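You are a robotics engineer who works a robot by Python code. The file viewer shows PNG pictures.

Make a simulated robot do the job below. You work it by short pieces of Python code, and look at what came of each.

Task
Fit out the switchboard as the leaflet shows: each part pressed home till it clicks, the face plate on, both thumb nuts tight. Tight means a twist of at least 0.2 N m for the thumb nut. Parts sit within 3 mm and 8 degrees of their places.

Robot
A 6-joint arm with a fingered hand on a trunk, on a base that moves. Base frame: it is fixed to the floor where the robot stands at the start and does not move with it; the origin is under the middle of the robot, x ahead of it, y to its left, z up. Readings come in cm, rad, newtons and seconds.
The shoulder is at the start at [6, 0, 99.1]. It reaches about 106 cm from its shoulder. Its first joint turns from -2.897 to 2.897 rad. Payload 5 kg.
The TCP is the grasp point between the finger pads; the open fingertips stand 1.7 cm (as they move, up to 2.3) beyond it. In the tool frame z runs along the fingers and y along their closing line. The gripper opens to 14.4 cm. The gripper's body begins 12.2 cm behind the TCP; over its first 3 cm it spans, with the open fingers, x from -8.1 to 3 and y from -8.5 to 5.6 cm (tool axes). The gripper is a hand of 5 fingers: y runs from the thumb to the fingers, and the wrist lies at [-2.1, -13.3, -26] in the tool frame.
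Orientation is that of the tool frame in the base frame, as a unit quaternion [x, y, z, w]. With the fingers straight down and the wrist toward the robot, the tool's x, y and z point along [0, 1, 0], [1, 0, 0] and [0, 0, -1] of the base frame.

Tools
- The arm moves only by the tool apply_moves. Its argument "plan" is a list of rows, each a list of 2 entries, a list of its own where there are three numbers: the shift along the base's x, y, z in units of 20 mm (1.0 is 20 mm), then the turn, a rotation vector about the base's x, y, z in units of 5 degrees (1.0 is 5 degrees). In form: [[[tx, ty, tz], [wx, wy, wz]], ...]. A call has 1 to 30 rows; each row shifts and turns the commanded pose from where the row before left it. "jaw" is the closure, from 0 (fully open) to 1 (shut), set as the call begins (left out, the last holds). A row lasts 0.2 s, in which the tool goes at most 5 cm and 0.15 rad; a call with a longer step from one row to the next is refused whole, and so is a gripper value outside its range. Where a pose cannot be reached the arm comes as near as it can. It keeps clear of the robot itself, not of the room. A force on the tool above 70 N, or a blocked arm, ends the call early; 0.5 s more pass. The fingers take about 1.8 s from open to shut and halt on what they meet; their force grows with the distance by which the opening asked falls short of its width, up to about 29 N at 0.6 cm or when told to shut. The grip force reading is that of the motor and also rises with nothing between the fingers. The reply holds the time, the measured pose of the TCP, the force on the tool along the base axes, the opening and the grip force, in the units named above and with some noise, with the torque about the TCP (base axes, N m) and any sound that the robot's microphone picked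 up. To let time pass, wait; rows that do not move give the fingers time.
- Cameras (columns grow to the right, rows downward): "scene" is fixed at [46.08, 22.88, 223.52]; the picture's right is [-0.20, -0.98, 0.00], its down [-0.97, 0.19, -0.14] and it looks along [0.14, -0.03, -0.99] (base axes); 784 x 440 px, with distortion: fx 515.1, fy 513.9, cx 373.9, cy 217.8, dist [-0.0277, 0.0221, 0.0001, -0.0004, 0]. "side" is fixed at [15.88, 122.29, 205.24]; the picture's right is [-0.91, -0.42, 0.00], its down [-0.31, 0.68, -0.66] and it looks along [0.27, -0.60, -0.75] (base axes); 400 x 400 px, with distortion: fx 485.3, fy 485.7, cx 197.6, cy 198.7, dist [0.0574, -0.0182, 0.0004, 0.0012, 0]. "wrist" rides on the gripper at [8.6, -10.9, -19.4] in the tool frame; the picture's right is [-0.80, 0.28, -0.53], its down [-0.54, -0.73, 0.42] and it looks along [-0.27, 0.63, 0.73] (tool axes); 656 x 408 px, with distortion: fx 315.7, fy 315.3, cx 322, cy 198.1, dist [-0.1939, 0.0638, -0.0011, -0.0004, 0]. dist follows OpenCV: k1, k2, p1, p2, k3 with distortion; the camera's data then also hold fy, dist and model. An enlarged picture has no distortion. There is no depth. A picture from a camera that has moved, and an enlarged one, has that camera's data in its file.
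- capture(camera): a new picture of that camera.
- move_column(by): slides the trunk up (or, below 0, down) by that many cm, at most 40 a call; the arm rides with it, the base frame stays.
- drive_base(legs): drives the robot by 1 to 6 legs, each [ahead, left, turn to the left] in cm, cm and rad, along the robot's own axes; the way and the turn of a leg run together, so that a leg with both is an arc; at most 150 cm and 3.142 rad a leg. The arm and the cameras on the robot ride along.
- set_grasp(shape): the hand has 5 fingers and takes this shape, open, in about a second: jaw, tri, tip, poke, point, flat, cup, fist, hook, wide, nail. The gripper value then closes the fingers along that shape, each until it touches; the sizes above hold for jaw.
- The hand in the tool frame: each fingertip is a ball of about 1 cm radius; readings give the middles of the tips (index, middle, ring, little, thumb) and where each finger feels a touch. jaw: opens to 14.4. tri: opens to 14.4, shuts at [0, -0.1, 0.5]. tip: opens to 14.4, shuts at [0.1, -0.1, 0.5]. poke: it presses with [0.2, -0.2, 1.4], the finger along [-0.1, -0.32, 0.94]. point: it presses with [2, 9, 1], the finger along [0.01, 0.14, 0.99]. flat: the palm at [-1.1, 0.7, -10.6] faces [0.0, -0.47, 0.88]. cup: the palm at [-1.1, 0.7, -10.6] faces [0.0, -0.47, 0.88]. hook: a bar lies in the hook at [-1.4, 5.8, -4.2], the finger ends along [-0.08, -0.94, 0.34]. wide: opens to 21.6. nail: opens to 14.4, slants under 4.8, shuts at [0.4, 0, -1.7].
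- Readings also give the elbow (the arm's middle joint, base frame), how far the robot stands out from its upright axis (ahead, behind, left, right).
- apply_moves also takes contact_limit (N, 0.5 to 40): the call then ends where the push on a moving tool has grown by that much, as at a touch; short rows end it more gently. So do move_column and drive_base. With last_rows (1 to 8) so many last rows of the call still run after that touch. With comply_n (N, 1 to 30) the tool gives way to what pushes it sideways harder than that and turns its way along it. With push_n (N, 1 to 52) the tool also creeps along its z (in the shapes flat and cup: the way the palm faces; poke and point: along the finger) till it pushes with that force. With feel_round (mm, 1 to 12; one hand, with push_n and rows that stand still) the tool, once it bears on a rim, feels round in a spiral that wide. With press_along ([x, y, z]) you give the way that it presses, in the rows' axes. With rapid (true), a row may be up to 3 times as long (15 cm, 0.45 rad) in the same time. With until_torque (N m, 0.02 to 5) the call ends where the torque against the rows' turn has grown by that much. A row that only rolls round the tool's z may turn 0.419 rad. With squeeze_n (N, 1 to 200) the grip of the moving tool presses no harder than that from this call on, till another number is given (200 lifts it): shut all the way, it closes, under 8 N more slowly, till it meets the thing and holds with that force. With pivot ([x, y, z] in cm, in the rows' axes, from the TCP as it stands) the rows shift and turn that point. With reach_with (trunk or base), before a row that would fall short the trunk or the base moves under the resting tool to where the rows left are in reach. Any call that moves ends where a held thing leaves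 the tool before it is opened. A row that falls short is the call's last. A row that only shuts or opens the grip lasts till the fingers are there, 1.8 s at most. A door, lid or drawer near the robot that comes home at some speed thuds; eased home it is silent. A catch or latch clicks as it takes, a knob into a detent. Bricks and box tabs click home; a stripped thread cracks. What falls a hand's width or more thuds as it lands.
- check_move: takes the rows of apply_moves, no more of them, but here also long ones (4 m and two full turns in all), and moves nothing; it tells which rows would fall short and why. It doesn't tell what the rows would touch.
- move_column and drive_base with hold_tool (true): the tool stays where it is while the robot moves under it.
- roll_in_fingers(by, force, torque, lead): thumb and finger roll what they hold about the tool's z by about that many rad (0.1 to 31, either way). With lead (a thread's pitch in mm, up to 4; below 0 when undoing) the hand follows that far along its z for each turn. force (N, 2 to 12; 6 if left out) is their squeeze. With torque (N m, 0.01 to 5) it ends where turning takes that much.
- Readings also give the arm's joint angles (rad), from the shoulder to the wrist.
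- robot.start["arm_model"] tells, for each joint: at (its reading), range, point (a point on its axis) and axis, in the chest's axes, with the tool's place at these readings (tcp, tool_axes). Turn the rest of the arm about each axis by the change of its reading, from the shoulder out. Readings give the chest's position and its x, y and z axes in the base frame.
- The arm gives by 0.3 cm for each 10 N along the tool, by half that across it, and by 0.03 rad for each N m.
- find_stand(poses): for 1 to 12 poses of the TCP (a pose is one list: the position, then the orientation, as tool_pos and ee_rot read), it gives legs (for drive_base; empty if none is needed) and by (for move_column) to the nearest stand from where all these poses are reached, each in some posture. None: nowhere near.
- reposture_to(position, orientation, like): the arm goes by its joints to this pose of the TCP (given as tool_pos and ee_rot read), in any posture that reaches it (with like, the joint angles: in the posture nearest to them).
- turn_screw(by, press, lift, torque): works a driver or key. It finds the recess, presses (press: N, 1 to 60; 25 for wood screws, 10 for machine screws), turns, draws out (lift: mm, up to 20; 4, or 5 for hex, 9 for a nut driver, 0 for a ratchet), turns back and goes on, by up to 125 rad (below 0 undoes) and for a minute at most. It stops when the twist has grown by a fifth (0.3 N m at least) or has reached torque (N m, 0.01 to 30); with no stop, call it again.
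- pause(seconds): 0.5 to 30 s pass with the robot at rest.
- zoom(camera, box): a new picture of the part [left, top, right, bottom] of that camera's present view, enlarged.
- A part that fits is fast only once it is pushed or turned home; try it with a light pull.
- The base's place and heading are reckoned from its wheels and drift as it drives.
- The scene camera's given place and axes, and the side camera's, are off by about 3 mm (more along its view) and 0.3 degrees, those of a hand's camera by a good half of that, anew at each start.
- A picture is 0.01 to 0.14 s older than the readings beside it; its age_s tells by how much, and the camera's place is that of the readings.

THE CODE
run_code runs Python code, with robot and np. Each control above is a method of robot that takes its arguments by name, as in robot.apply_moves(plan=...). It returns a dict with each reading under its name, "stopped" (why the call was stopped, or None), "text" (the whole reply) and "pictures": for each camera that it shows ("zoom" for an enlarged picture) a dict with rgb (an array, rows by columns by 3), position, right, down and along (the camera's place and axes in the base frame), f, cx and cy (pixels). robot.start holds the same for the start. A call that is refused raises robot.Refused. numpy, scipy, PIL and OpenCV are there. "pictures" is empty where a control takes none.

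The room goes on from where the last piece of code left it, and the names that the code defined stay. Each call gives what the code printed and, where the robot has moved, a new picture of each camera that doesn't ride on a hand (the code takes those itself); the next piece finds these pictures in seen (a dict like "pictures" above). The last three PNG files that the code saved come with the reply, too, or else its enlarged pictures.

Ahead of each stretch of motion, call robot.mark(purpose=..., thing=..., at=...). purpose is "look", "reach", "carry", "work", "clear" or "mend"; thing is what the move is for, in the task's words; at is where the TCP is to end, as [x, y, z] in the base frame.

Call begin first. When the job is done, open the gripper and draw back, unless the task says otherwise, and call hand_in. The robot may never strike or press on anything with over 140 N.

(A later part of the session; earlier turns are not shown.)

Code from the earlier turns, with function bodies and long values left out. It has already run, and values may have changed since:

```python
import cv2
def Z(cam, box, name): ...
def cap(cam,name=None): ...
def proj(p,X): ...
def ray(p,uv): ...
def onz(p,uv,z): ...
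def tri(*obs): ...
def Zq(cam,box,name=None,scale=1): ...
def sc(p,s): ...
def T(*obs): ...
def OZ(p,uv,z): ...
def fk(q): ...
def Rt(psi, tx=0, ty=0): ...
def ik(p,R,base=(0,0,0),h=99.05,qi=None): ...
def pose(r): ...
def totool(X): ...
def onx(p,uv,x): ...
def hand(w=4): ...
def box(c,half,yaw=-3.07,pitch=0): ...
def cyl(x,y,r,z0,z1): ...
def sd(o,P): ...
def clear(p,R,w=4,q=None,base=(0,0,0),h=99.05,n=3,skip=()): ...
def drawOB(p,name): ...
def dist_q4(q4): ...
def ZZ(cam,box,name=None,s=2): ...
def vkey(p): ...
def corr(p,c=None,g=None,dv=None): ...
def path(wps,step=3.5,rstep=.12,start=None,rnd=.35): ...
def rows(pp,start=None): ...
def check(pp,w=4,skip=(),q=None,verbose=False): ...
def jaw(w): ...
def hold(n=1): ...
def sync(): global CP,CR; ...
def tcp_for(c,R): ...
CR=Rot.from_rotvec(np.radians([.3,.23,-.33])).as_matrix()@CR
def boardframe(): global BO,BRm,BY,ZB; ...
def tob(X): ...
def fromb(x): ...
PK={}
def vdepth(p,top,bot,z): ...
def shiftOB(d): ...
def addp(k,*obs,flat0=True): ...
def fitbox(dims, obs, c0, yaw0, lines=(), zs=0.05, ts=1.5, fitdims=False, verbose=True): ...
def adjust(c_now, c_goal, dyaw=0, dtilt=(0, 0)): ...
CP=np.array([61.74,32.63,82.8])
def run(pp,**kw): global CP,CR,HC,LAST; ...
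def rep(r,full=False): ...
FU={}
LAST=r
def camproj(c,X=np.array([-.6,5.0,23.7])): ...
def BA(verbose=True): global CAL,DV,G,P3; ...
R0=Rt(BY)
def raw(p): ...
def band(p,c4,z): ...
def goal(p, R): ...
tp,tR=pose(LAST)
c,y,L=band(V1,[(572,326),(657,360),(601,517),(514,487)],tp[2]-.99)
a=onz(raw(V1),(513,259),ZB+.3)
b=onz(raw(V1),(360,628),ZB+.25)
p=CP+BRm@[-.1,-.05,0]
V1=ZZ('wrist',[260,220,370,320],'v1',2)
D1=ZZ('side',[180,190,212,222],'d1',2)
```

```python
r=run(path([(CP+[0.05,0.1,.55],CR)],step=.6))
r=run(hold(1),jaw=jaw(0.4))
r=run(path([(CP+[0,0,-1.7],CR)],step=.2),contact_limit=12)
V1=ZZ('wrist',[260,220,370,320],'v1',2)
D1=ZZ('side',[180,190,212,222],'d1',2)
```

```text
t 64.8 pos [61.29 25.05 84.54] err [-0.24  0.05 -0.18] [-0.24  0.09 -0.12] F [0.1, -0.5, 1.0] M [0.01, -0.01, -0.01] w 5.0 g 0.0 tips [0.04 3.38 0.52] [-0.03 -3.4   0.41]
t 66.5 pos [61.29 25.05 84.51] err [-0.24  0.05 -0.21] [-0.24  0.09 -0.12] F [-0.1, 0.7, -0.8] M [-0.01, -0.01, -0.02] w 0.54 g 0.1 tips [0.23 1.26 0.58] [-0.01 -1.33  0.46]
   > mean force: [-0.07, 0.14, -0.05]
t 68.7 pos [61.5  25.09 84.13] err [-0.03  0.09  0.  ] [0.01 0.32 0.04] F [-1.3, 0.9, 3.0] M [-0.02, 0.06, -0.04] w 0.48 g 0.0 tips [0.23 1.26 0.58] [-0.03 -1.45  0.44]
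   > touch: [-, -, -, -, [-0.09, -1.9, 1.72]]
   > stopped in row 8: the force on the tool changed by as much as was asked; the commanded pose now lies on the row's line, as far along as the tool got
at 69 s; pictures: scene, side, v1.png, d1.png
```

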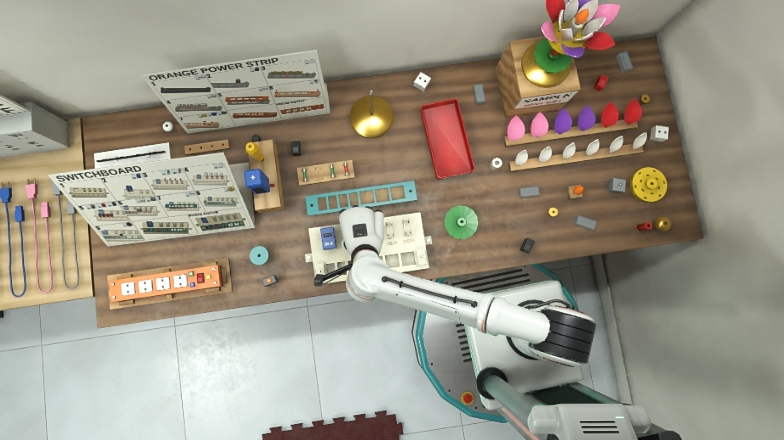

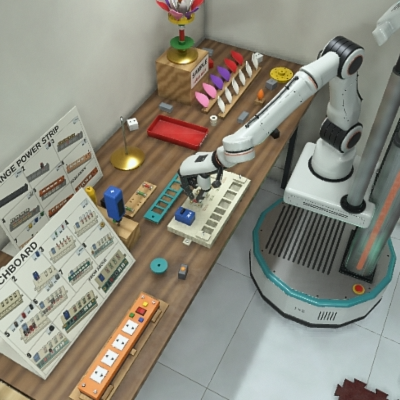

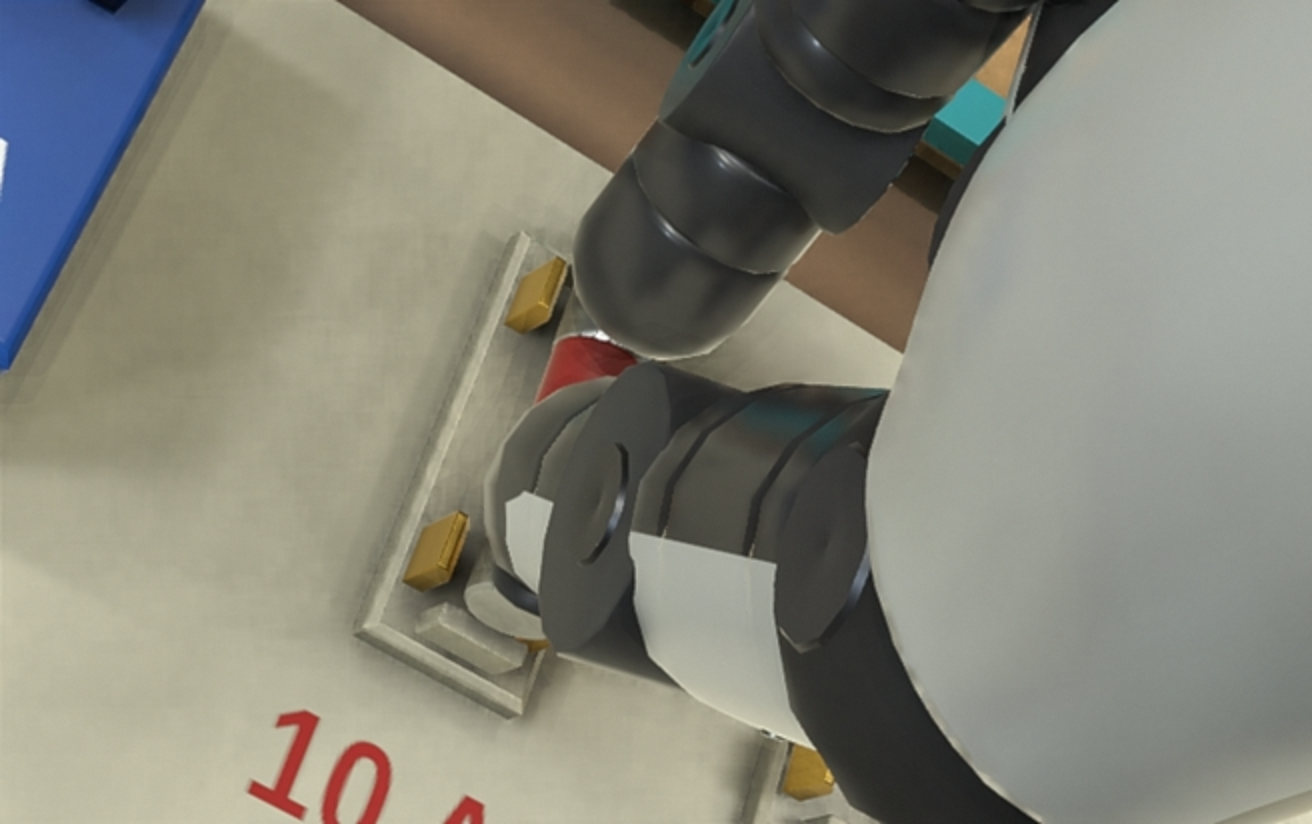

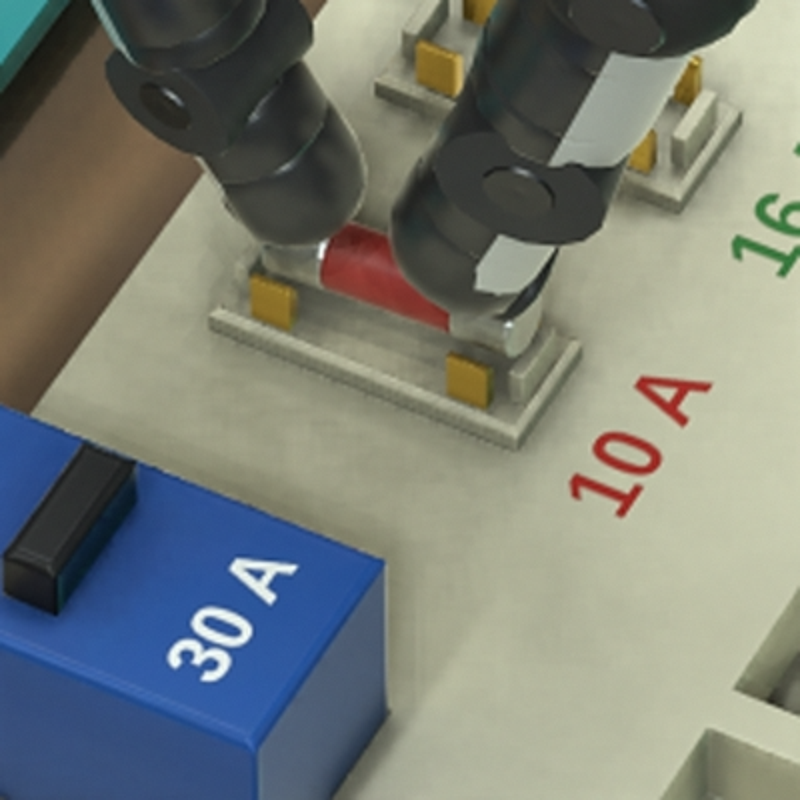

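```python
q=raw(V1); q=dict(q); q['position']=q['position']+np.array([-.18,-.18,-.17])
pl=[tob(onz(q,u,ZB+z)) for u,z in [((513,210),.3),((346,606),.27)]]; print('plate',pl)
print('clipL',[tob(onz(q,u,ZB+1.3)) for u in [(547,257),(447,513)]],'clipR far',tob(onz(q,(660,328),ZB+1.3)))
qd=corr(D1)
print('side plate',[tob(onz(qd,u,ZB+.3)) for u in [(209,313),(518,434),(581,343)]])
for h in(1.2,1.4,1.5,1.6):
    print(h,'wrist',np.mean([tob(onz(q,u,ZB+h)) for u in [(552,317),(643,346),(586,519),(495,486)]],0),'ends',tob(onz(q,(622,268),ZB+h)),'side',np.mean([tob(onz(qd,u,ZB+h)) for u in [(346,219),(477,264),(453,328),(324,280)]],0))
q=raw(V1)
print('now: plate',[tob(onz(q,u,ZB+.3)) for u in [(524,231),(358,629),(517,712)]],'wall',[tob(onz(q,u,ZB+1.09)) for u in [(446,603),(527,648),(438,620),(519,665)]])
V2=ZZ('wrist',[285,275,325,312],'v2',2)
```

```text
plate [array([6.42, 3.99, 0.3 ]), array([1.69, 4.04, 0.27])]
clipL [array([5.58, 3.78, 1.3 ]), array([2.59, 3.79, 1.3 ])] clipR far [5.55 2.29 1.3 ]
side plate [array([6.45, 3.95, 0.3 ]), array([1.74, 3.91, 0.3 ]), array([1.73, 2.08, 0.3 ])]
1.2 wrist [4.2  2.88 1.2 ] ends [5.99 2.9  1.2 ] side [4.13 2.79 1.2 ]
1.4 wrist [4.1  2.96 1.4 ] ends [5.87 2.98 1.4 ] side [4.04 2.94 1.4 ]
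1.5 wrist [4.05 3.   1.5 ] ends [5.82 3.02 1.5 ] side [4.   3.02 1.5 ]
1.6 wrist [4.   3.05 1.6 ] ends [5.76 3.06 1.6 ] side [3.96 3.1  1.6 ]
now: plate [array([6.53, 3.91, 0.3 ]), array([1.77, 3.98, 0.3 ]), array([1.79, 2.07, 0.3 ])] wall [array([2.11, 3.51, 1.09]), array([2.11, 2.54, 1.09]), array([1.93, 3.52, 1.09]), array([1.92, 2.56, 1.09])]
at 69 s; pictures: v2.png
```

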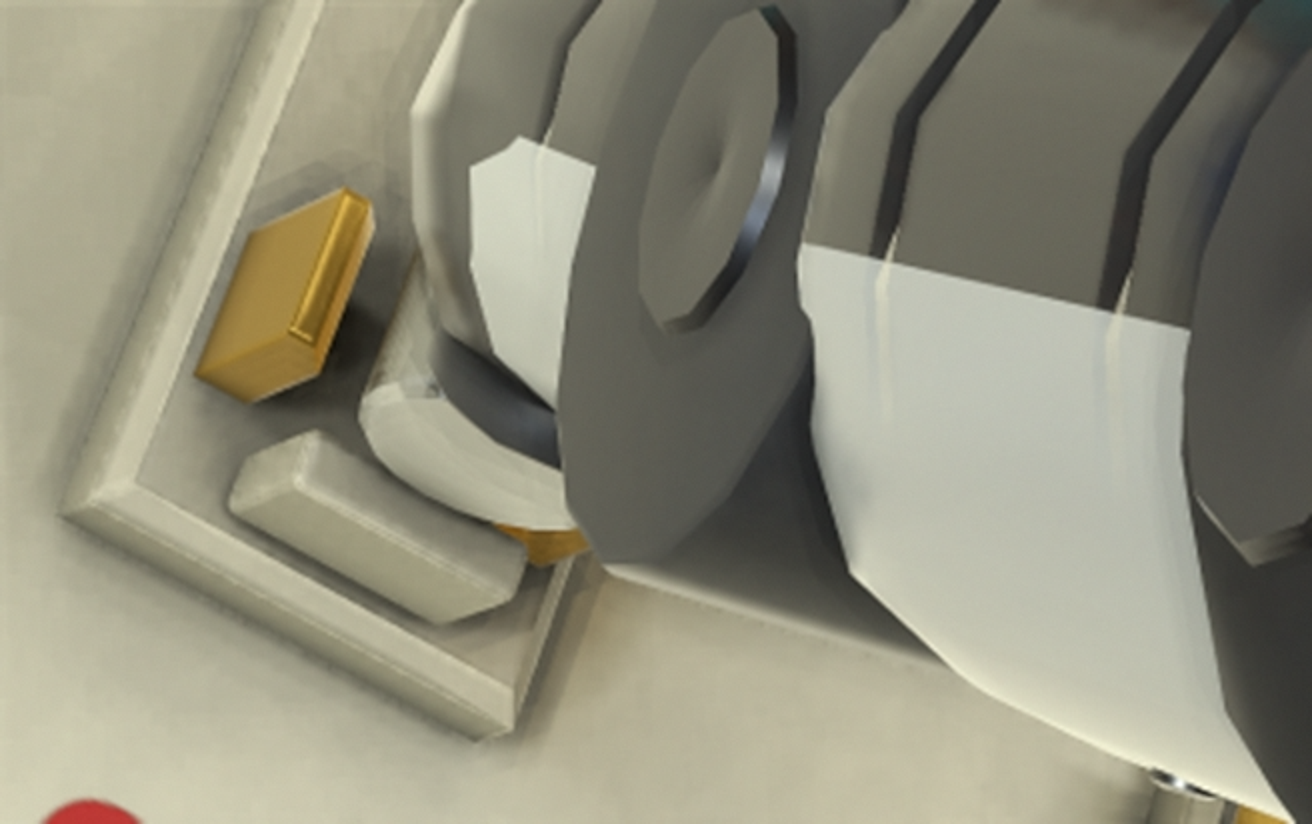

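```python
r=run([(CP+[0.15,0,.35],CR)],jaw=1,squeeze_n=8)
r=run(path([(CP+[0,0,-2.2],CR)],step=.25),contact_limit=20)
V1=ZZ('wrist',[260,220,370,320],'v1',2)
D1=ZZ('side',[180,190,212,222],'d1',2)
```

```text
t 69.3 pos [61.5  25.1  84.26] err [-0.18  0.1  -0.22] [ 0.    0.16 -0.12] F [-0.4, -0.4, -0.9] M [-0.01, -0.03, 0.03] w 0.0 g 8.6 tips [0.24 0.87 0.58] [ 0.02 -1.    0.4 ]
t 71.9 pos [61.6  25.23 83.43] err [-0.08  0.23  0.  ] [ 0.16 -0.17 -0.04] F [-0.3, 1.0, 1.8] M [0.04, 0.06, 0.01] w 0.0 g 8.0 tips [0.32 0.84 0.62] [-0.03 -0.8   0.38]
   > heard: snap
   > stopped in row 10: the force on the tool changed by as much as was asked; the commanded pose now lies on the row's line, as far along as the tool got
at 72 s; pictures: scene, side, v1.png, d1.png
```

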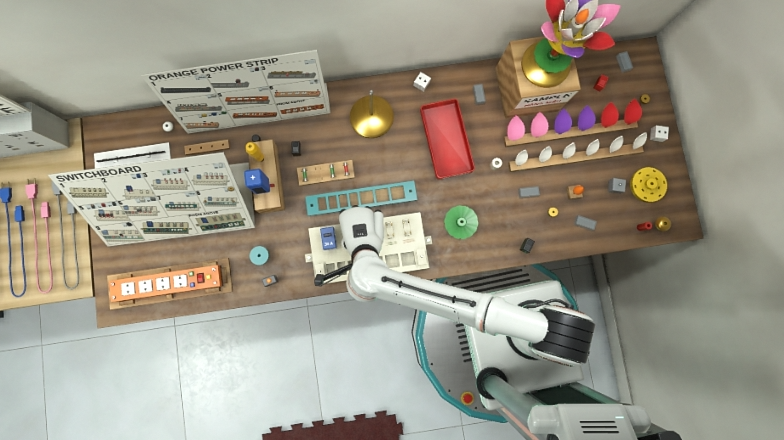

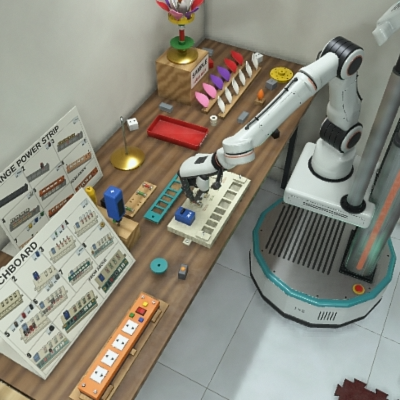

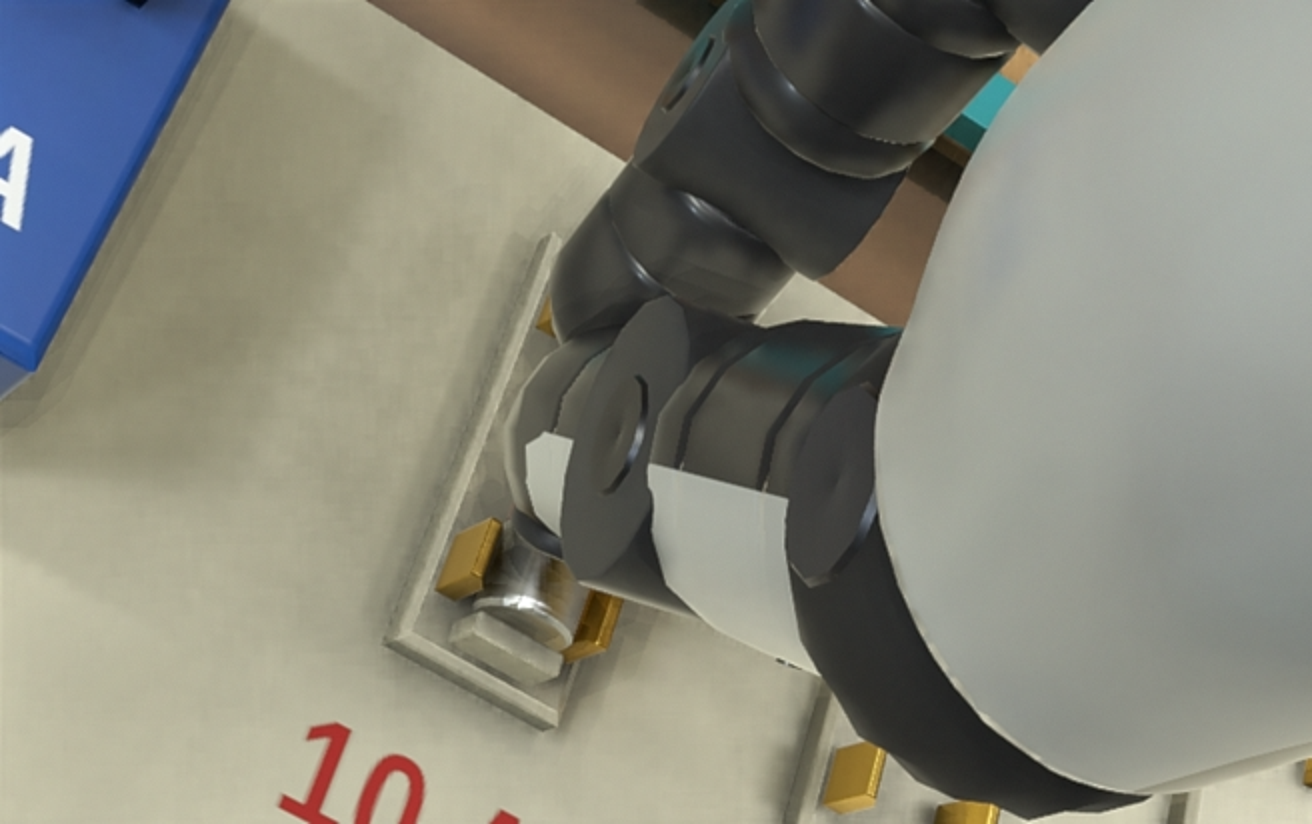

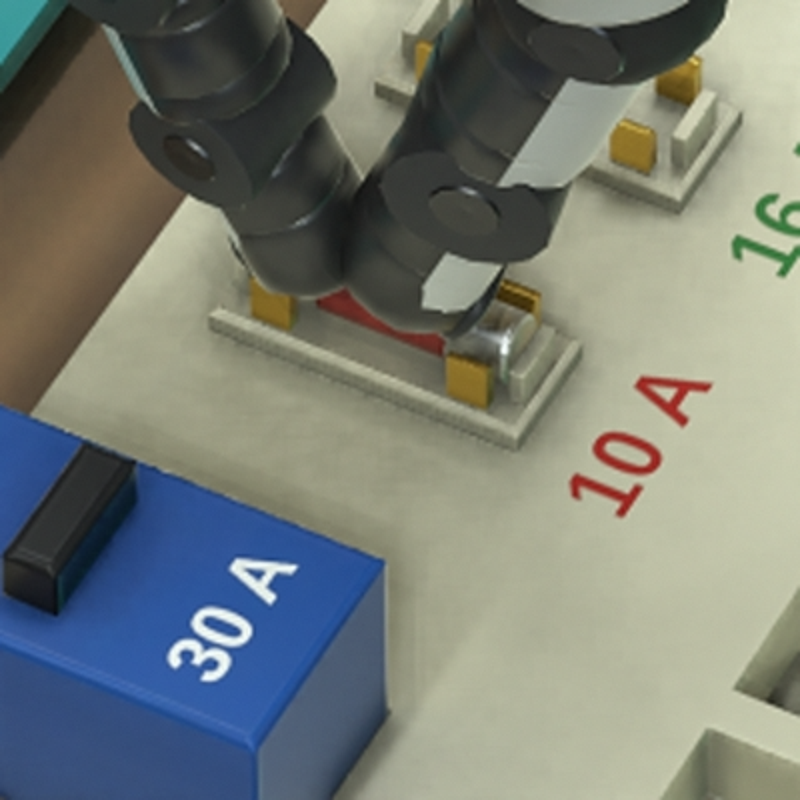

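```python
def blob(p,kind,X,amin=300):
    hsv=cv2.cvtColor(p['rgb'],cv2.COLOR_RGB2HSV).astype(int); H,S,V=hsv[...,0]*2,hsv[...,1]/255,hsv[...,2]
    m={'red':((H<12)|(H>340))&(S>.45)&(V>40),'green':(H>85)&(H<150)&(S>.3)&(V>30),'gold':(H>28)&(H<52)&(S>.58)&(V>50)}[kind]
    m=cv2.morphologyEx(m.astype(np.uint8),cv2.MORPH_CLOSE,np.ones((7,7),np.uint8)); m=cv2.morphologyEx(m,cv2.MORPH_OPEN,np.ones((5,5),np.uint8))
    n,lab,st,ce=cv2.connectedComponentsWithStats(m); u=proj(raw(p),X)[0]
    i=min([i for i in range(1,n) if st[i,4]>amin],key=lambda i:np.linalg.norm(ce[i]-u))
    return ce[i],st[i,4],np.linalg.norm(ce[i]-u)
def fusepos(p,kind,X):
    ce,a,d=blob(p,kind,X,2000); q=raw(p); ax=BRm[:,0]; v=q['position']-X; v-=ax*(v@ax); v/=np.linalg.norm(v); o=v*np.pi/4*.48
    return onz(q,ce,X[2]+o[2])-o,a
def holderoff(p,k):
    out=[]
    for sx in(1.5,-1.5):
        X=fromb(PK[k]*[1,1,0]+[sx,.71,.8]); ce,a,d=blob(p,'gold',X,800); out.append(onz(raw(p),ce,X[2])-X); print('  clip',ce,a,out[-1])
    return np.mean(out,0)
def fetch_fuse(i,kind,k):
    global V1,D1,FZ
    robot.mark(purpose='reach',thing=kind+' fuse',at=[float(FU[i][0]),float(FU[i][1]),80.3])
    p=tcp_for(FU[i],R0); p[2]=82.6
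    pp=path([(CP+[1,0,2.2],R0),(p+[-5,-1,3],R0),(p,R0)],step=2.6); check(pp,4.8)
    r=run(pp,jaw=jaw(4.7))
    V0=ZZ('wrist',[250,200,380,320],'v0',1)
    c,a=fusepos(V0,kind,np.r_[FU[i][:2],79.43]); print('fuse at',c,a,'map',FU[i])
    if np.linalg.norm(c[:2]-FU[i][:2])>.5 or a<2500: return False
    p=tcp_for(c,R0); p[2]=80.27; p,R=goal(p,R0); p[2]=80.45
    r=run(path([(p,R0)],step=.8)); r=run(hold(6),jaw=1,squeeze_n=4)
    if not 3.3<r['width']<4.1: return False
    FZ=r['tool_pos'][2]-79.43
    h=fromb(PK[k]*[1,1,0]); robot.mark(purpose='carry',thing=kind+' fuse',at=[float(h[0]),float(h[1]),82.8])
    p=tcp_for(h,R0); p[2]=83.65
    pp=path([(CP+[0,0,2.0],R0),(CP+[-3,-1,4.8],R0),(p+[3,0,2.2],R0),(p,R0)],step=2.0); check(pp,3.8)
    r=run(pp)
    V1=ZZ('wrist',[260,210,380,320],'v1',2)
    return 3.3<r['width']<4.1
ok=fetch_fuse(1,'green','f2'); print(ok)
if ok:
    tp,tR=pose(LAST); c,a=fusepos(V1,'green',tp+tR@[0.1,-.2,FZ]); off=holderoff(V1,'f2'); print(tob(c),totool(c),a,'holder',tob(fromb(PK['f2'])+off))
```

```text
rows 11 ikerr 0.00 maxdq 0.13 min|q6| 1.14 qend [-0.9   0.82  0.92 -0.94  1.27  0.8 ] [(2.9, 'blue', 'cam', (82, 36, 83)), (3.8, 'bluetrig', 'thumb', (82, 36, 83)), (4.7, 'board', 'idx', (62, 25, 85)), (4.9, 'table', 'idx', (82, 36, 83))]
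t 74.6 pos [81.47 35.98 82.43] err [-0.19  0.11 -0.17] [-0.24  0.25  0.04] F [0.3, 0.5, -0.7] M [-0.01, -0.01, 0.02] w 4.92 g 0.1 tips [-0.02  3.48  0.59] [ 0.03 -3.63  0.41]
fuse at [81.33 35.9  79.43] 2650 map [81.44 35.97 79.47]
t 75.5 pos [81.68 35.81 80.29] err [-0.05  0.11 -0.16] [-0.32  0.17  0.04] F [-0.5, 0.1, 0.2] M [-0.01, 0.01, 0.02] w 4.94 g 0.2 tips [-0.02  3.48  0.59] [ 0.03 -3.63  0.41]
   > touch: [-, -, -, -, [0.02, -2.98, 1.36]]
t 77.7 pos [81.81 35.84 80.39] err [ 0.08  0.14 -0.06] [-0.16  0.   -0.04] F [0.6, 0.1, 2.9] M [-0.03, 0.0, 0.01] w 3.75 g 3.7 tips [0.14 2.32 0.51] [ 0.04 -3.15  0.5 ]
   > mean force: [0.07, 0.18, 1.48]
   > touch: [[0.14, 1.84, 0.89], -, -, -, [0.0, -2.35, 0.54]]
rows 17 ikerr 0.00 maxdq 0.10 min|q6| 1.07 qend [-1.04  0.08  1.96 -1.03  1.07  1.22] [(2.5, 'blue', 'cam', (82, 36, 81)), (3.7, 'board', 'idx', (61, 20, 84)), (3.7, 'table', 'idx', (82, 36, 81)), (3.9, 'bluetrig', 'thumb', (82, 36, 81))]
t 81.6 pos [61.32 20.2  83.63] err [ 0.01  0.02 -0.02] [-0.17 -0.16 -0.04] F [-0.7, -0.4, 0.7] M [-0.03, -0.01, 0.02] w 3.74 g 4.0 tips [0.14 2.32 0.51] [ 0.04 -3.15  0.5 ]
   > touch: [[0.12, 1.49, 0.53], -, -, -, [0.07, -2.28, 0.36]]
True
  clip [511.71 327.3 ] 1696 [-0.08 -0.02  0.  ]
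  clip [419.76 561.45] 2041 [-0.07 -0.01  0.  ]
[ 3.85 -1.83  2.34] [ 0.04 -0.45  0.96] 14569 holder [ 3.99 -1.82  0.2 ]
at 82 s; pictures: scene, side, v0.png, v1.png
```

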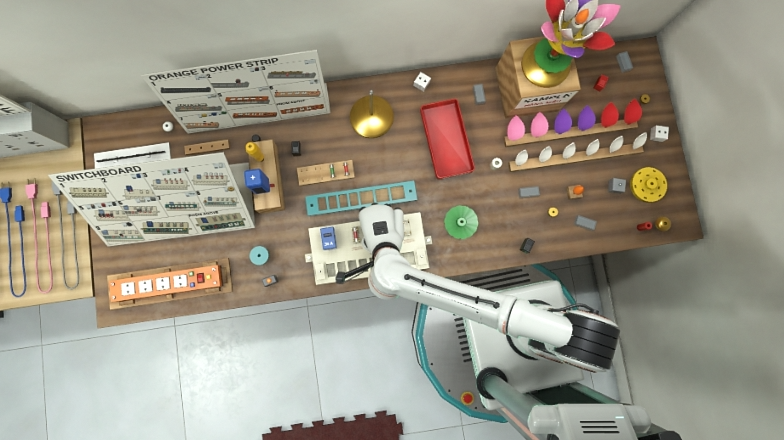

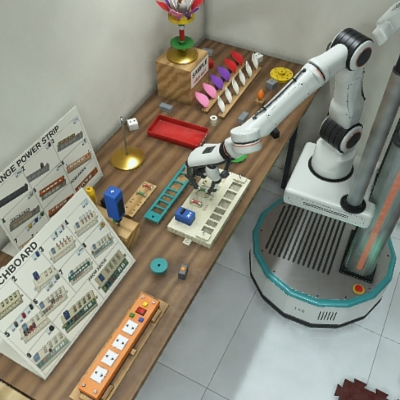

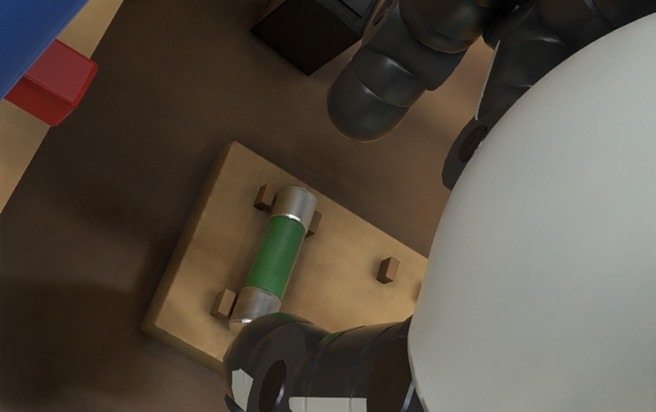

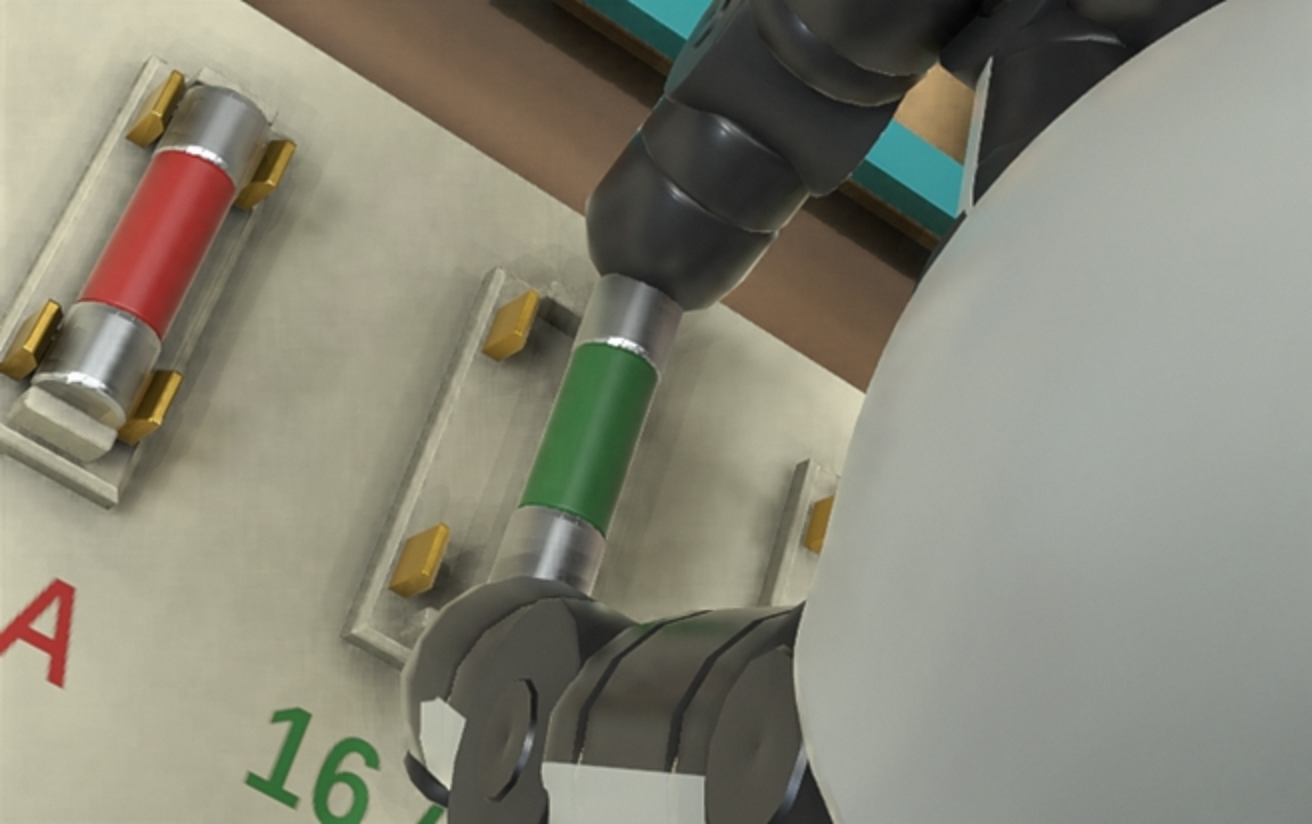

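```python
def place_fuse(kind,k):
    global V1,V2,D1
    tp,tR=pose(LAST); c,a=fusepos(V1,kind,tp+tR@[0.1,-.2,FZ]); off=holderoff(V1,k); h=fromb(PK[k]*[1,1,0])+off
    d=(h-c)*[1,1,0]; print('shift',d)
    if np.linalg.norm(d)>.5: return False
    robot.mark(purpose='work',thing=kind+' fuse',at=[float(h[0]),float(h[1]),82.8])
    p=CP+d
    r=run(path([(p+[0,0,-.3],CR),(p+[0,0,-1.5],CR)],step=.25),contact_limit=3)
    if r['tool_pos'][2]>82.95: return False
    r=run(hold(1),jaw=jaw(4.4))
    r=run(path([(CP+[0,0,1.9],CR)],step=1.0))
    V2=ZZ('wrist',[260,210,380,320],'v2',1.5)
    c,a=fusepos(V2,kind,fromb(PK[k]*[1,1,0]+[0,0,1.5])); off=holderoff(V2,k); h=fromb(PK[k]*[1,1,0])+off; print('rest offset',(c-h)@BRm)
    if np.linalg.norm((c-h)[:2])>.2: return False
    tp,tR=pose(LAST); d=(h-(tp+tR@[.1,-.15,0]))*[1,1,0]
    r=run([(CP+d,CR)]+[(CP+d,CR)]*7,jaw=1,squeeze_n=8)
    r=run(path([(CP+[0,0,-2.3],CR)],step=.25),contact_limit=20)
    return 'snap' in r['text']
c,a=fusepos(V1,'red',fromb(PK['f1']*[1,1,0]+[0,0,.82])); print('seated red',tob(c))
ok=place_fuse('green','f2'); print(ok)
V1=ZZ('wrist',[260,210,380,320],'v1',1.5)
```

```text
seated red [4.04 2.98 0.82]
  clip [511.71 327.3 ] 1696 [-0.08 -0.02  0.  ]
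  clip [419.76 561.45] 2041 [-0.07 -0.01  0.  ]
shift [ 0.14 -0.   -0.  ]
t 83.6 pos [61.41 20.22 82.55] err [-0.05  0.04  0.  ] [-0.16  0.   -0.04] F [0.6, -0.8, 1.4] M [0.05, -0.02, 0.0] w 3.72 g 3.9 tips [0.14 2.32 0.51] [ 0.04 -3.15  0.5 ]
   > touch: [[0.09, 1.7, 0.67], -, -, -, [-0.02, -2.17, 0.39]]
   > stopped in row 8: the force on the tool changed by as much as was asked; the commanded pose now lies on the row's line, as far along as the tool got
t 85.1 pos [61.39 20.22 82.5 ] err [-0.07  0.04 -0.05] [-0.16  0.   -0.04] F [-0.1, 0.1, -0.9] M [0.02, -0.04, 0.02] w 4.65 g 0.1 tips [0.04 3.28 0.57] [-0.07 -3.36  0.41]
   > mean force: [0.11, -0.03, 0.59]
t 86.2 pos [61.41 20.21 84.49] err [-0.05  0.03  0.04] [-0.16  0.   -0.04] F [0.2, 0.0, 0.5] M [-0.01, -0.04, 0.03] w 4.73 g 0.0 tips [0.04 3.28 0.57] [-0.07 -3.36  0.41]
  clip [360.93 265.9 ] 808 [-0.07 -0.13  0.  ]
  clip [291.57 438.44] 1051 [-0.05 -0.11  0.  ]
rest offset [-0.03  0.04  1.5 ]
t 88.2 pos [61.08 20.06 84.43] err [-0.15  0.04 -0.02] [-0.16  0.   -0.04] F [-0.4, 1.1, -0.4] M [0.01, -0.03, -0.02] w 0.0 g 0.0 tips [0.24 0.65 0.56] [ 0.   -1.36  0.36]
   > mean force: [-0.05, 0.09, 0.05]
t 90.8 pos [61.22 20.19 83.48] err [-0.01  0.17  0.  ] [0.25 0.07 0.04] F [0.4, 0.3, 1.9] M [0.01, 0.01, 0.04] w 0.0 g 7.7 tips [0.31 0.41 0.47] [ 0.   -1.25  0.51]
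   > heard: snap
   > stopped in row 11: the force on the tool changed by as much as was asked; the commanded pose now lies on the row's line, as far along as the tool got
True
at 91 s; pictures: scene, side, v2.png, v1.png
```

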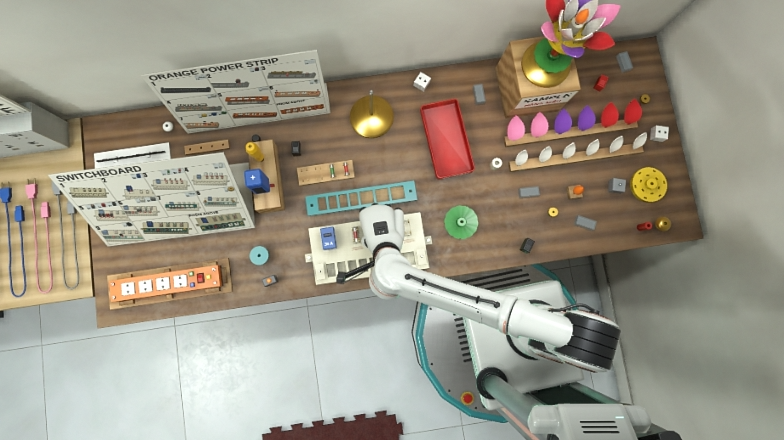

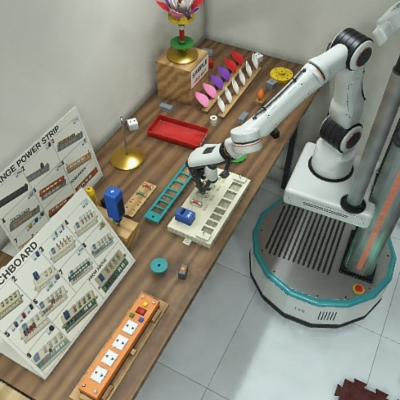

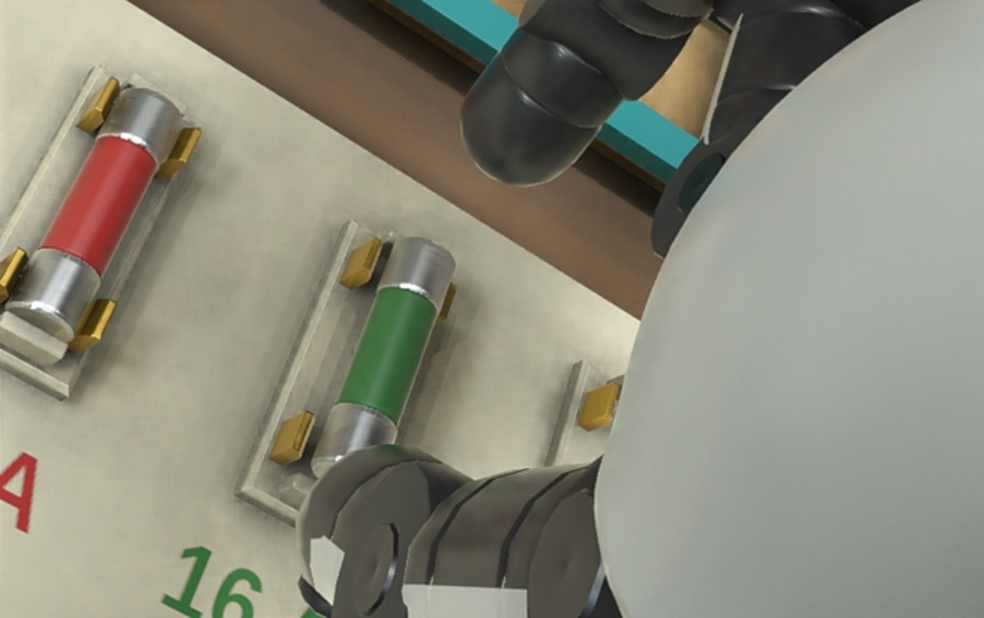

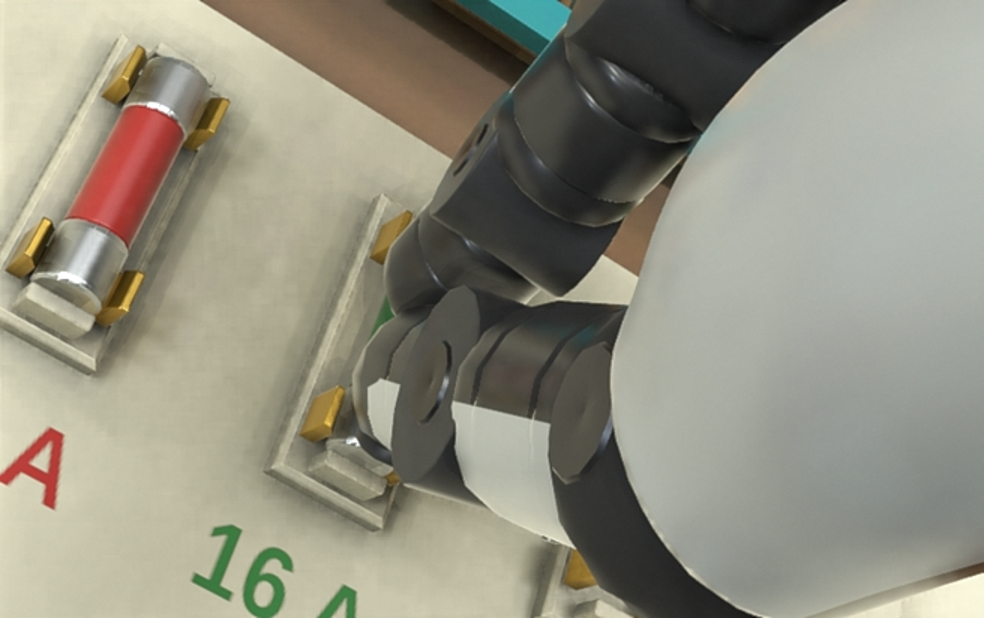

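```python
PINCH=np.array([0.08,-0.28,0.5])
def place_fuse(kind,k):
    global V1,V2,D1
    tp,tR=pose(LAST); c,a=fusepos(V1,kind,tp+tR@[0.1,-.2,FZ]); off=holderoff(V1,k); h=fromb(PK[k]*[1,1,0])+off
    d=(h-c)*[1,1,0]; print('shift',d,totool(c) if False else '')
    if np.linalg.norm(d)>.5: return False
    robot.mark(purpose='work',thing=kind+' fuse',at=[float(h[0]),float(h[1]),82.7])
    p=CP+d
    r=run(path([(p+[0,0,-.3],CR),(p+[0,0,-1.5],CR)],step=.25),contact_limit=3)
    if r['tool_pos'][2]>82.95: return False
    r=run(hold(1),jaw=jaw(4.4))
    r=run(path([(CP+[0,0,1.9],CR)],step=1.0))
    V2=ZZ('wrist',[260,210,380,320],None,2)
    c,a=fusepos(V2,kind,fromb(PK[k]*[1,1,0]+[0,0,1.5])); off=holderoff(V2,k); h=fromb(PK[k]*[1,1,0])+off; print('rest offset',(c-h)@BRm)
    if np.linalg.norm((c-h)[:2])>.2: return False
    r=run(hold(1),jaw=1,squeeze_n=8)
    tp,tR=pose(LAST); d=(h-(tp+tR@[.1,-.45,0]))*[1,1,0]
    r=run(path([(CP+d+[0,0,-.2],CR),(CP+d+[0,0,-2.3],CR)],step=.3),contact_limit=20)
    return 'snap' in r['text']
ok=fetch_fuse(3,'green','f3'); print(ok)
if ok: ok=place_fuse('green','f3'); print(ok)
V1=ZZ('wrist',[220,190,380,330],'v1',1.5)
```

```text
rows 11 ikerr 0.00 maxdq 0.09 min|q6| 1.08 qend [-0.83  0.59  1.28 -0.91  1.08  0.89] [(4.7, 'board', 'idx', (62, 20, 85)), (4.9, 'table', 'idx', (81, 28, 83)), (6.4, 'blue', 'cam', (81, 28, 83)), (8.5, 'rodfoot', 'curl', (81, 28, 83))]
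t 93.7 pos [81.15 28.28 82.5 ] err [-0.14  0.3  -0.1 ] [-0.07  0.25  0.2 ] F [0.4, 0.4, -0.2] M [-0.03, 0.0, 0.01] w 4.6 g 0.1 tips [-0.02  3.45  0.56] [-0.01 -3.65  0.56]
fuse at [80.79 28.01 79.43] 2677 map [81.01 28.07 79.38]
t 94.8 pos [81.1  27.71 80.35] err [-0.1  0.1 -0.1] [0.   0.   0.04] F [0.7, -0.4, 0.7] M [-0.01, -0.05, 0.02] w 4.6 g 0.0 tips [-0.02  3.45  0.56] [-0.01 -3.65  0.56]
t 96.6 pos [81.09 27.73 80.53] err [-0.11  0.12  0.08] [ 0.16 -0.17  0.12] F [0.3, -0.6, 3.5] M [-0.03, -0.08, -0.05] w 3.16 g 3.5 tips [0.19 2.34 0.55] [-0.01 -3.17  0.35]
   > mean force: [0.43, -0.17, 2.25]
   > touch: [[-0.02, 1.98, 0.97], -, -, -, [0.01, -2.31, 0.44]]
False
at 97 s; pictures: scene, side, v0.png, v1.png
```

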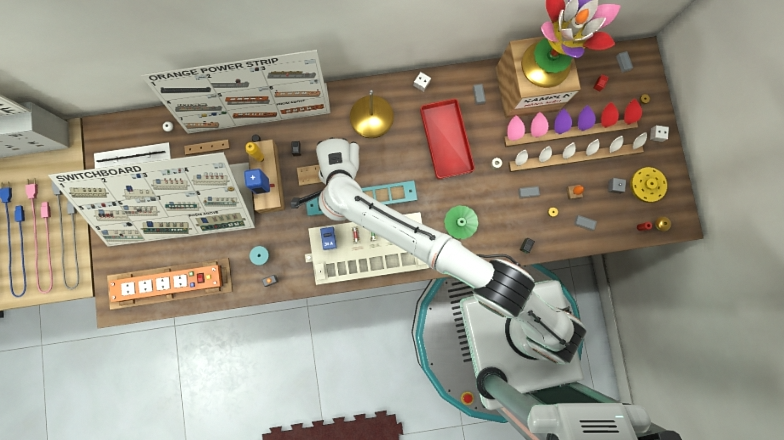

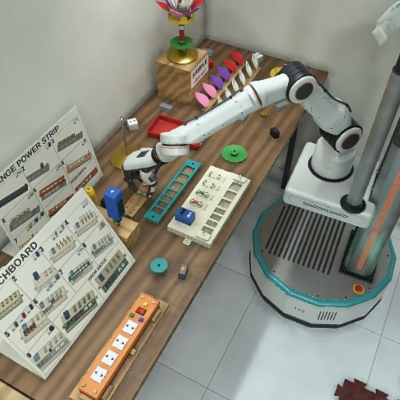

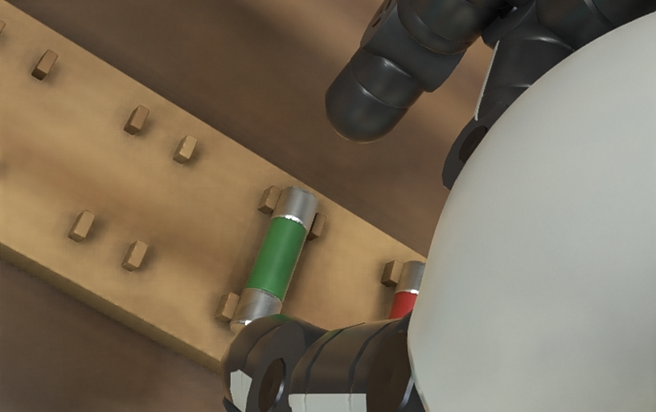

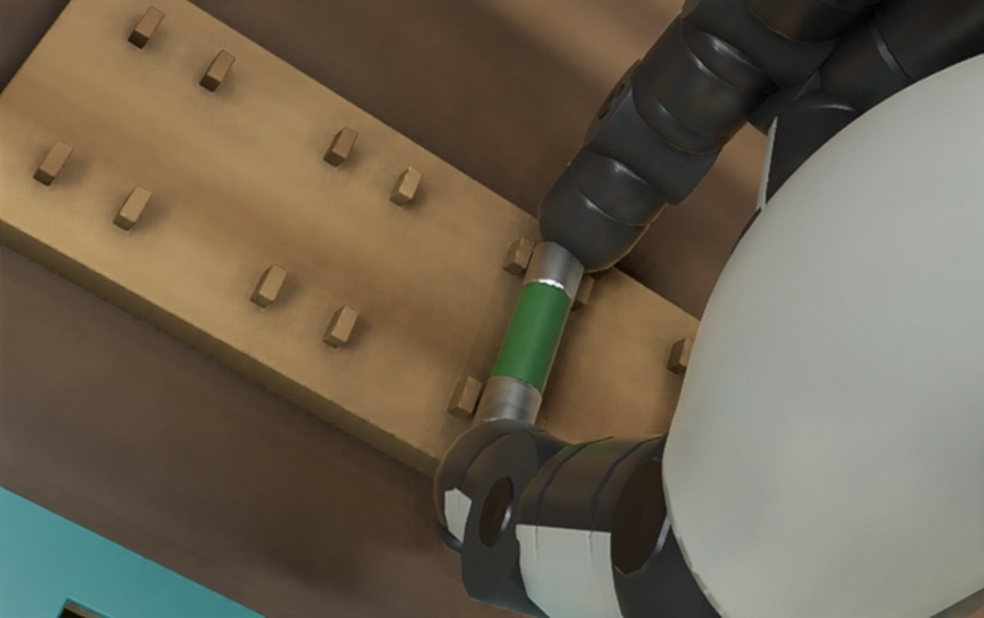

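```python
def sep(r): return r['fingertips'][0][1]-r['fingertips'][4][1]
def grab_fuse(i,kind):
    robot.mark(purpose='reach',thing=kind+' fuse',at=[float(FU[i][0]),float(FU[i][1]),80.3])
    p=tcp_for(FU[i],R0); p[2]=82.6
    pp=path([(CP+[1,0,2.2],R0),(p+[-5,-1,3],R0),(p,R0)],step=2.6); check(pp,4.8)
    r=run(pp,jaw=jaw(4.7))
    V0=ZZ('wrist',[250,200,380,320],'v0',1)
    c,a=fusepos(V0,kind,np.r_[FU[i][:2],79.43]); print('fuse at',c,a,'map',FU[i])
    if np.linalg.norm(c[:2]-FU[i][:2])>.5 or a<2300: return False
    p=tcp_for(c,R0); p,R=goal(p,R0); p[2]=80.4
    r=run(path([(p,R0)],step=.8)); r=run(hold(6),jaw=1,squeeze_n=4)
    return 5.3<sep(r)<5.9
def carry_fuse(kind,k):
    global V1,FZ
    FZ=LAST['tool_pos'][2]-79.43
    h=fromb(PK[k]*[1,1,0]); robot.mark(purpose='carry',thing=kind+' fuse',at=[float(h[0]),float(h[1]),82.8])
    p=tcp_for(h,R0); p[2]=83.65
    pp=path([(CP+[0,0,2.0],R0),(CP+[-3,-1,4.8],R0),(p+[3,0,2.2],R0),(p,R0)],step=2.0); check(pp,3.8)
    r=run(pp)
    V1=ZZ('wrist',[260,210,380,320],'v2',2)
    return 5.3<sep(r)<5.9
ok=carry_fuse('green','f3'); print(ok)
if ok: ok=place_fuse('green','f3'); print(ok)
V1=ZZ('wrist',[220,190,380,330],'v1',1.5)
```

```text
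rows 15 ikerr 0.00 maxdq 0.08 min|q6| 1.02 qend [-0.98 -0.03  2.09 -1.02  1.02  1.2 ] [(3.7, 'board', 'idx', (61, 15, 84)), (3.7, 'table', 'idx', (81, 28, 81)), (6.6, 'blue', 'cam', (81, 28, 81)), (7.6, 'rodfoot', 'curl', (81, 28, 81))]
t 100.2 pos [60.94 15.41 83.71] err [-0.18  0.02  0.06] [ 0.08 -0.08  0.12] F [0.2, 0.6, 0.1] M [-0.01, 0.01, -0.01] w 3.14 g 4.2 tips [0.19 2.34 0.55] [-0.01 -3.17  0.35]
   > touch: [[0.12, 1.48, 0.66], -, -, -, [0.01, -2.28, 0.36]]
True
  clip [522.3  333.09] 1575 [ 0.16 -0.07  0.  ]
  clip [430.83 567.02] 1965 [ 0.16 -0.05  0.  ]
shift [ 0.17 -0.35 -0.  ] 
t 102.2 pos [61.11 15.26 82.76] err [-0.17  0.22  0.  ] [ 0.16 -0.    0.12] F [-0.6, -0.8, 0.2] M [-0.02, -0.01, -0.01] w 3.13 g 4.2 tips [0.19 2.34 0.55] [-0.01 -3.17  0.35]
   > touch: [[0.1, 1.52, 0.72], -, -, -, [0.1, -2.33, 0.37]]
   > stopped in row 7: the force on the tool changed by as much as was asked; the commanded pose now lies on the row's line, as far along as the tool got
t 103.7 pos [61.11 15.27 82.75] err [-0.17  0.23 -0.01] [ 0.16 -0.    0.12] F [0.0, 0.5, 0.2] M [0.03, 0.0, 0.0] w 4.66 g 0.1 tips [0.01 3.27 0.49] [ 0.05 -3.42  0.38]
   > mean force: [0.26, -0.39, 0.37]
t 105.1 pos [61.07 15.1  84.56] err [-0.21  0.06 -0.1 ] [ 0.16 -0.    0.12] F [0.0, 0.7, -0.2] M [-0.02, 0.01, 0.0] w 4.62 g 0.1 tips [0.02 3.35 0.55] [ 0.05 -3.42  0.38]
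  clip [453.41 360.59] 1067 [ 0.02 -0.05  0.  ]
  clip [358.31 592.16] 1407 [ 0.05 -0.03  0.  ]
rest offset [-0.01  0.09  1.5 ]
t 107.0 pos [61.06 15.12 84.57] err [-0.22  0.08 -0.09] [ 0.16 -0.    0.12] F [-0.4, 0.4, -0.3] M [0.01, 0.0, -0.03] w 0.01 g 7.1 tips [0.25 0.75 0.61] [ 0.04 -1.13  0.55]
   > mean force: [0.26, -0.03, -0.06]
t 109.5 pos [61.47 15.56 83.52] err [-0.07  0.31  0.  ] [0.25 0.07 0.12] F [0.6, 0.9, 3.5] M [0.06, 0.01, 0.0] w 0.01 g 8.4 tips [0.19 0.49 0.63] [-0.17 -1.2   0.5 ]
   > heard: snap
   > stopped in row 10: the force on the tool changed by as much as was asked; the commanded pose now lies on the row's line, as far along as the tool got
True
at 110 s; pictures: scene, side, v2.png, v1.png
```

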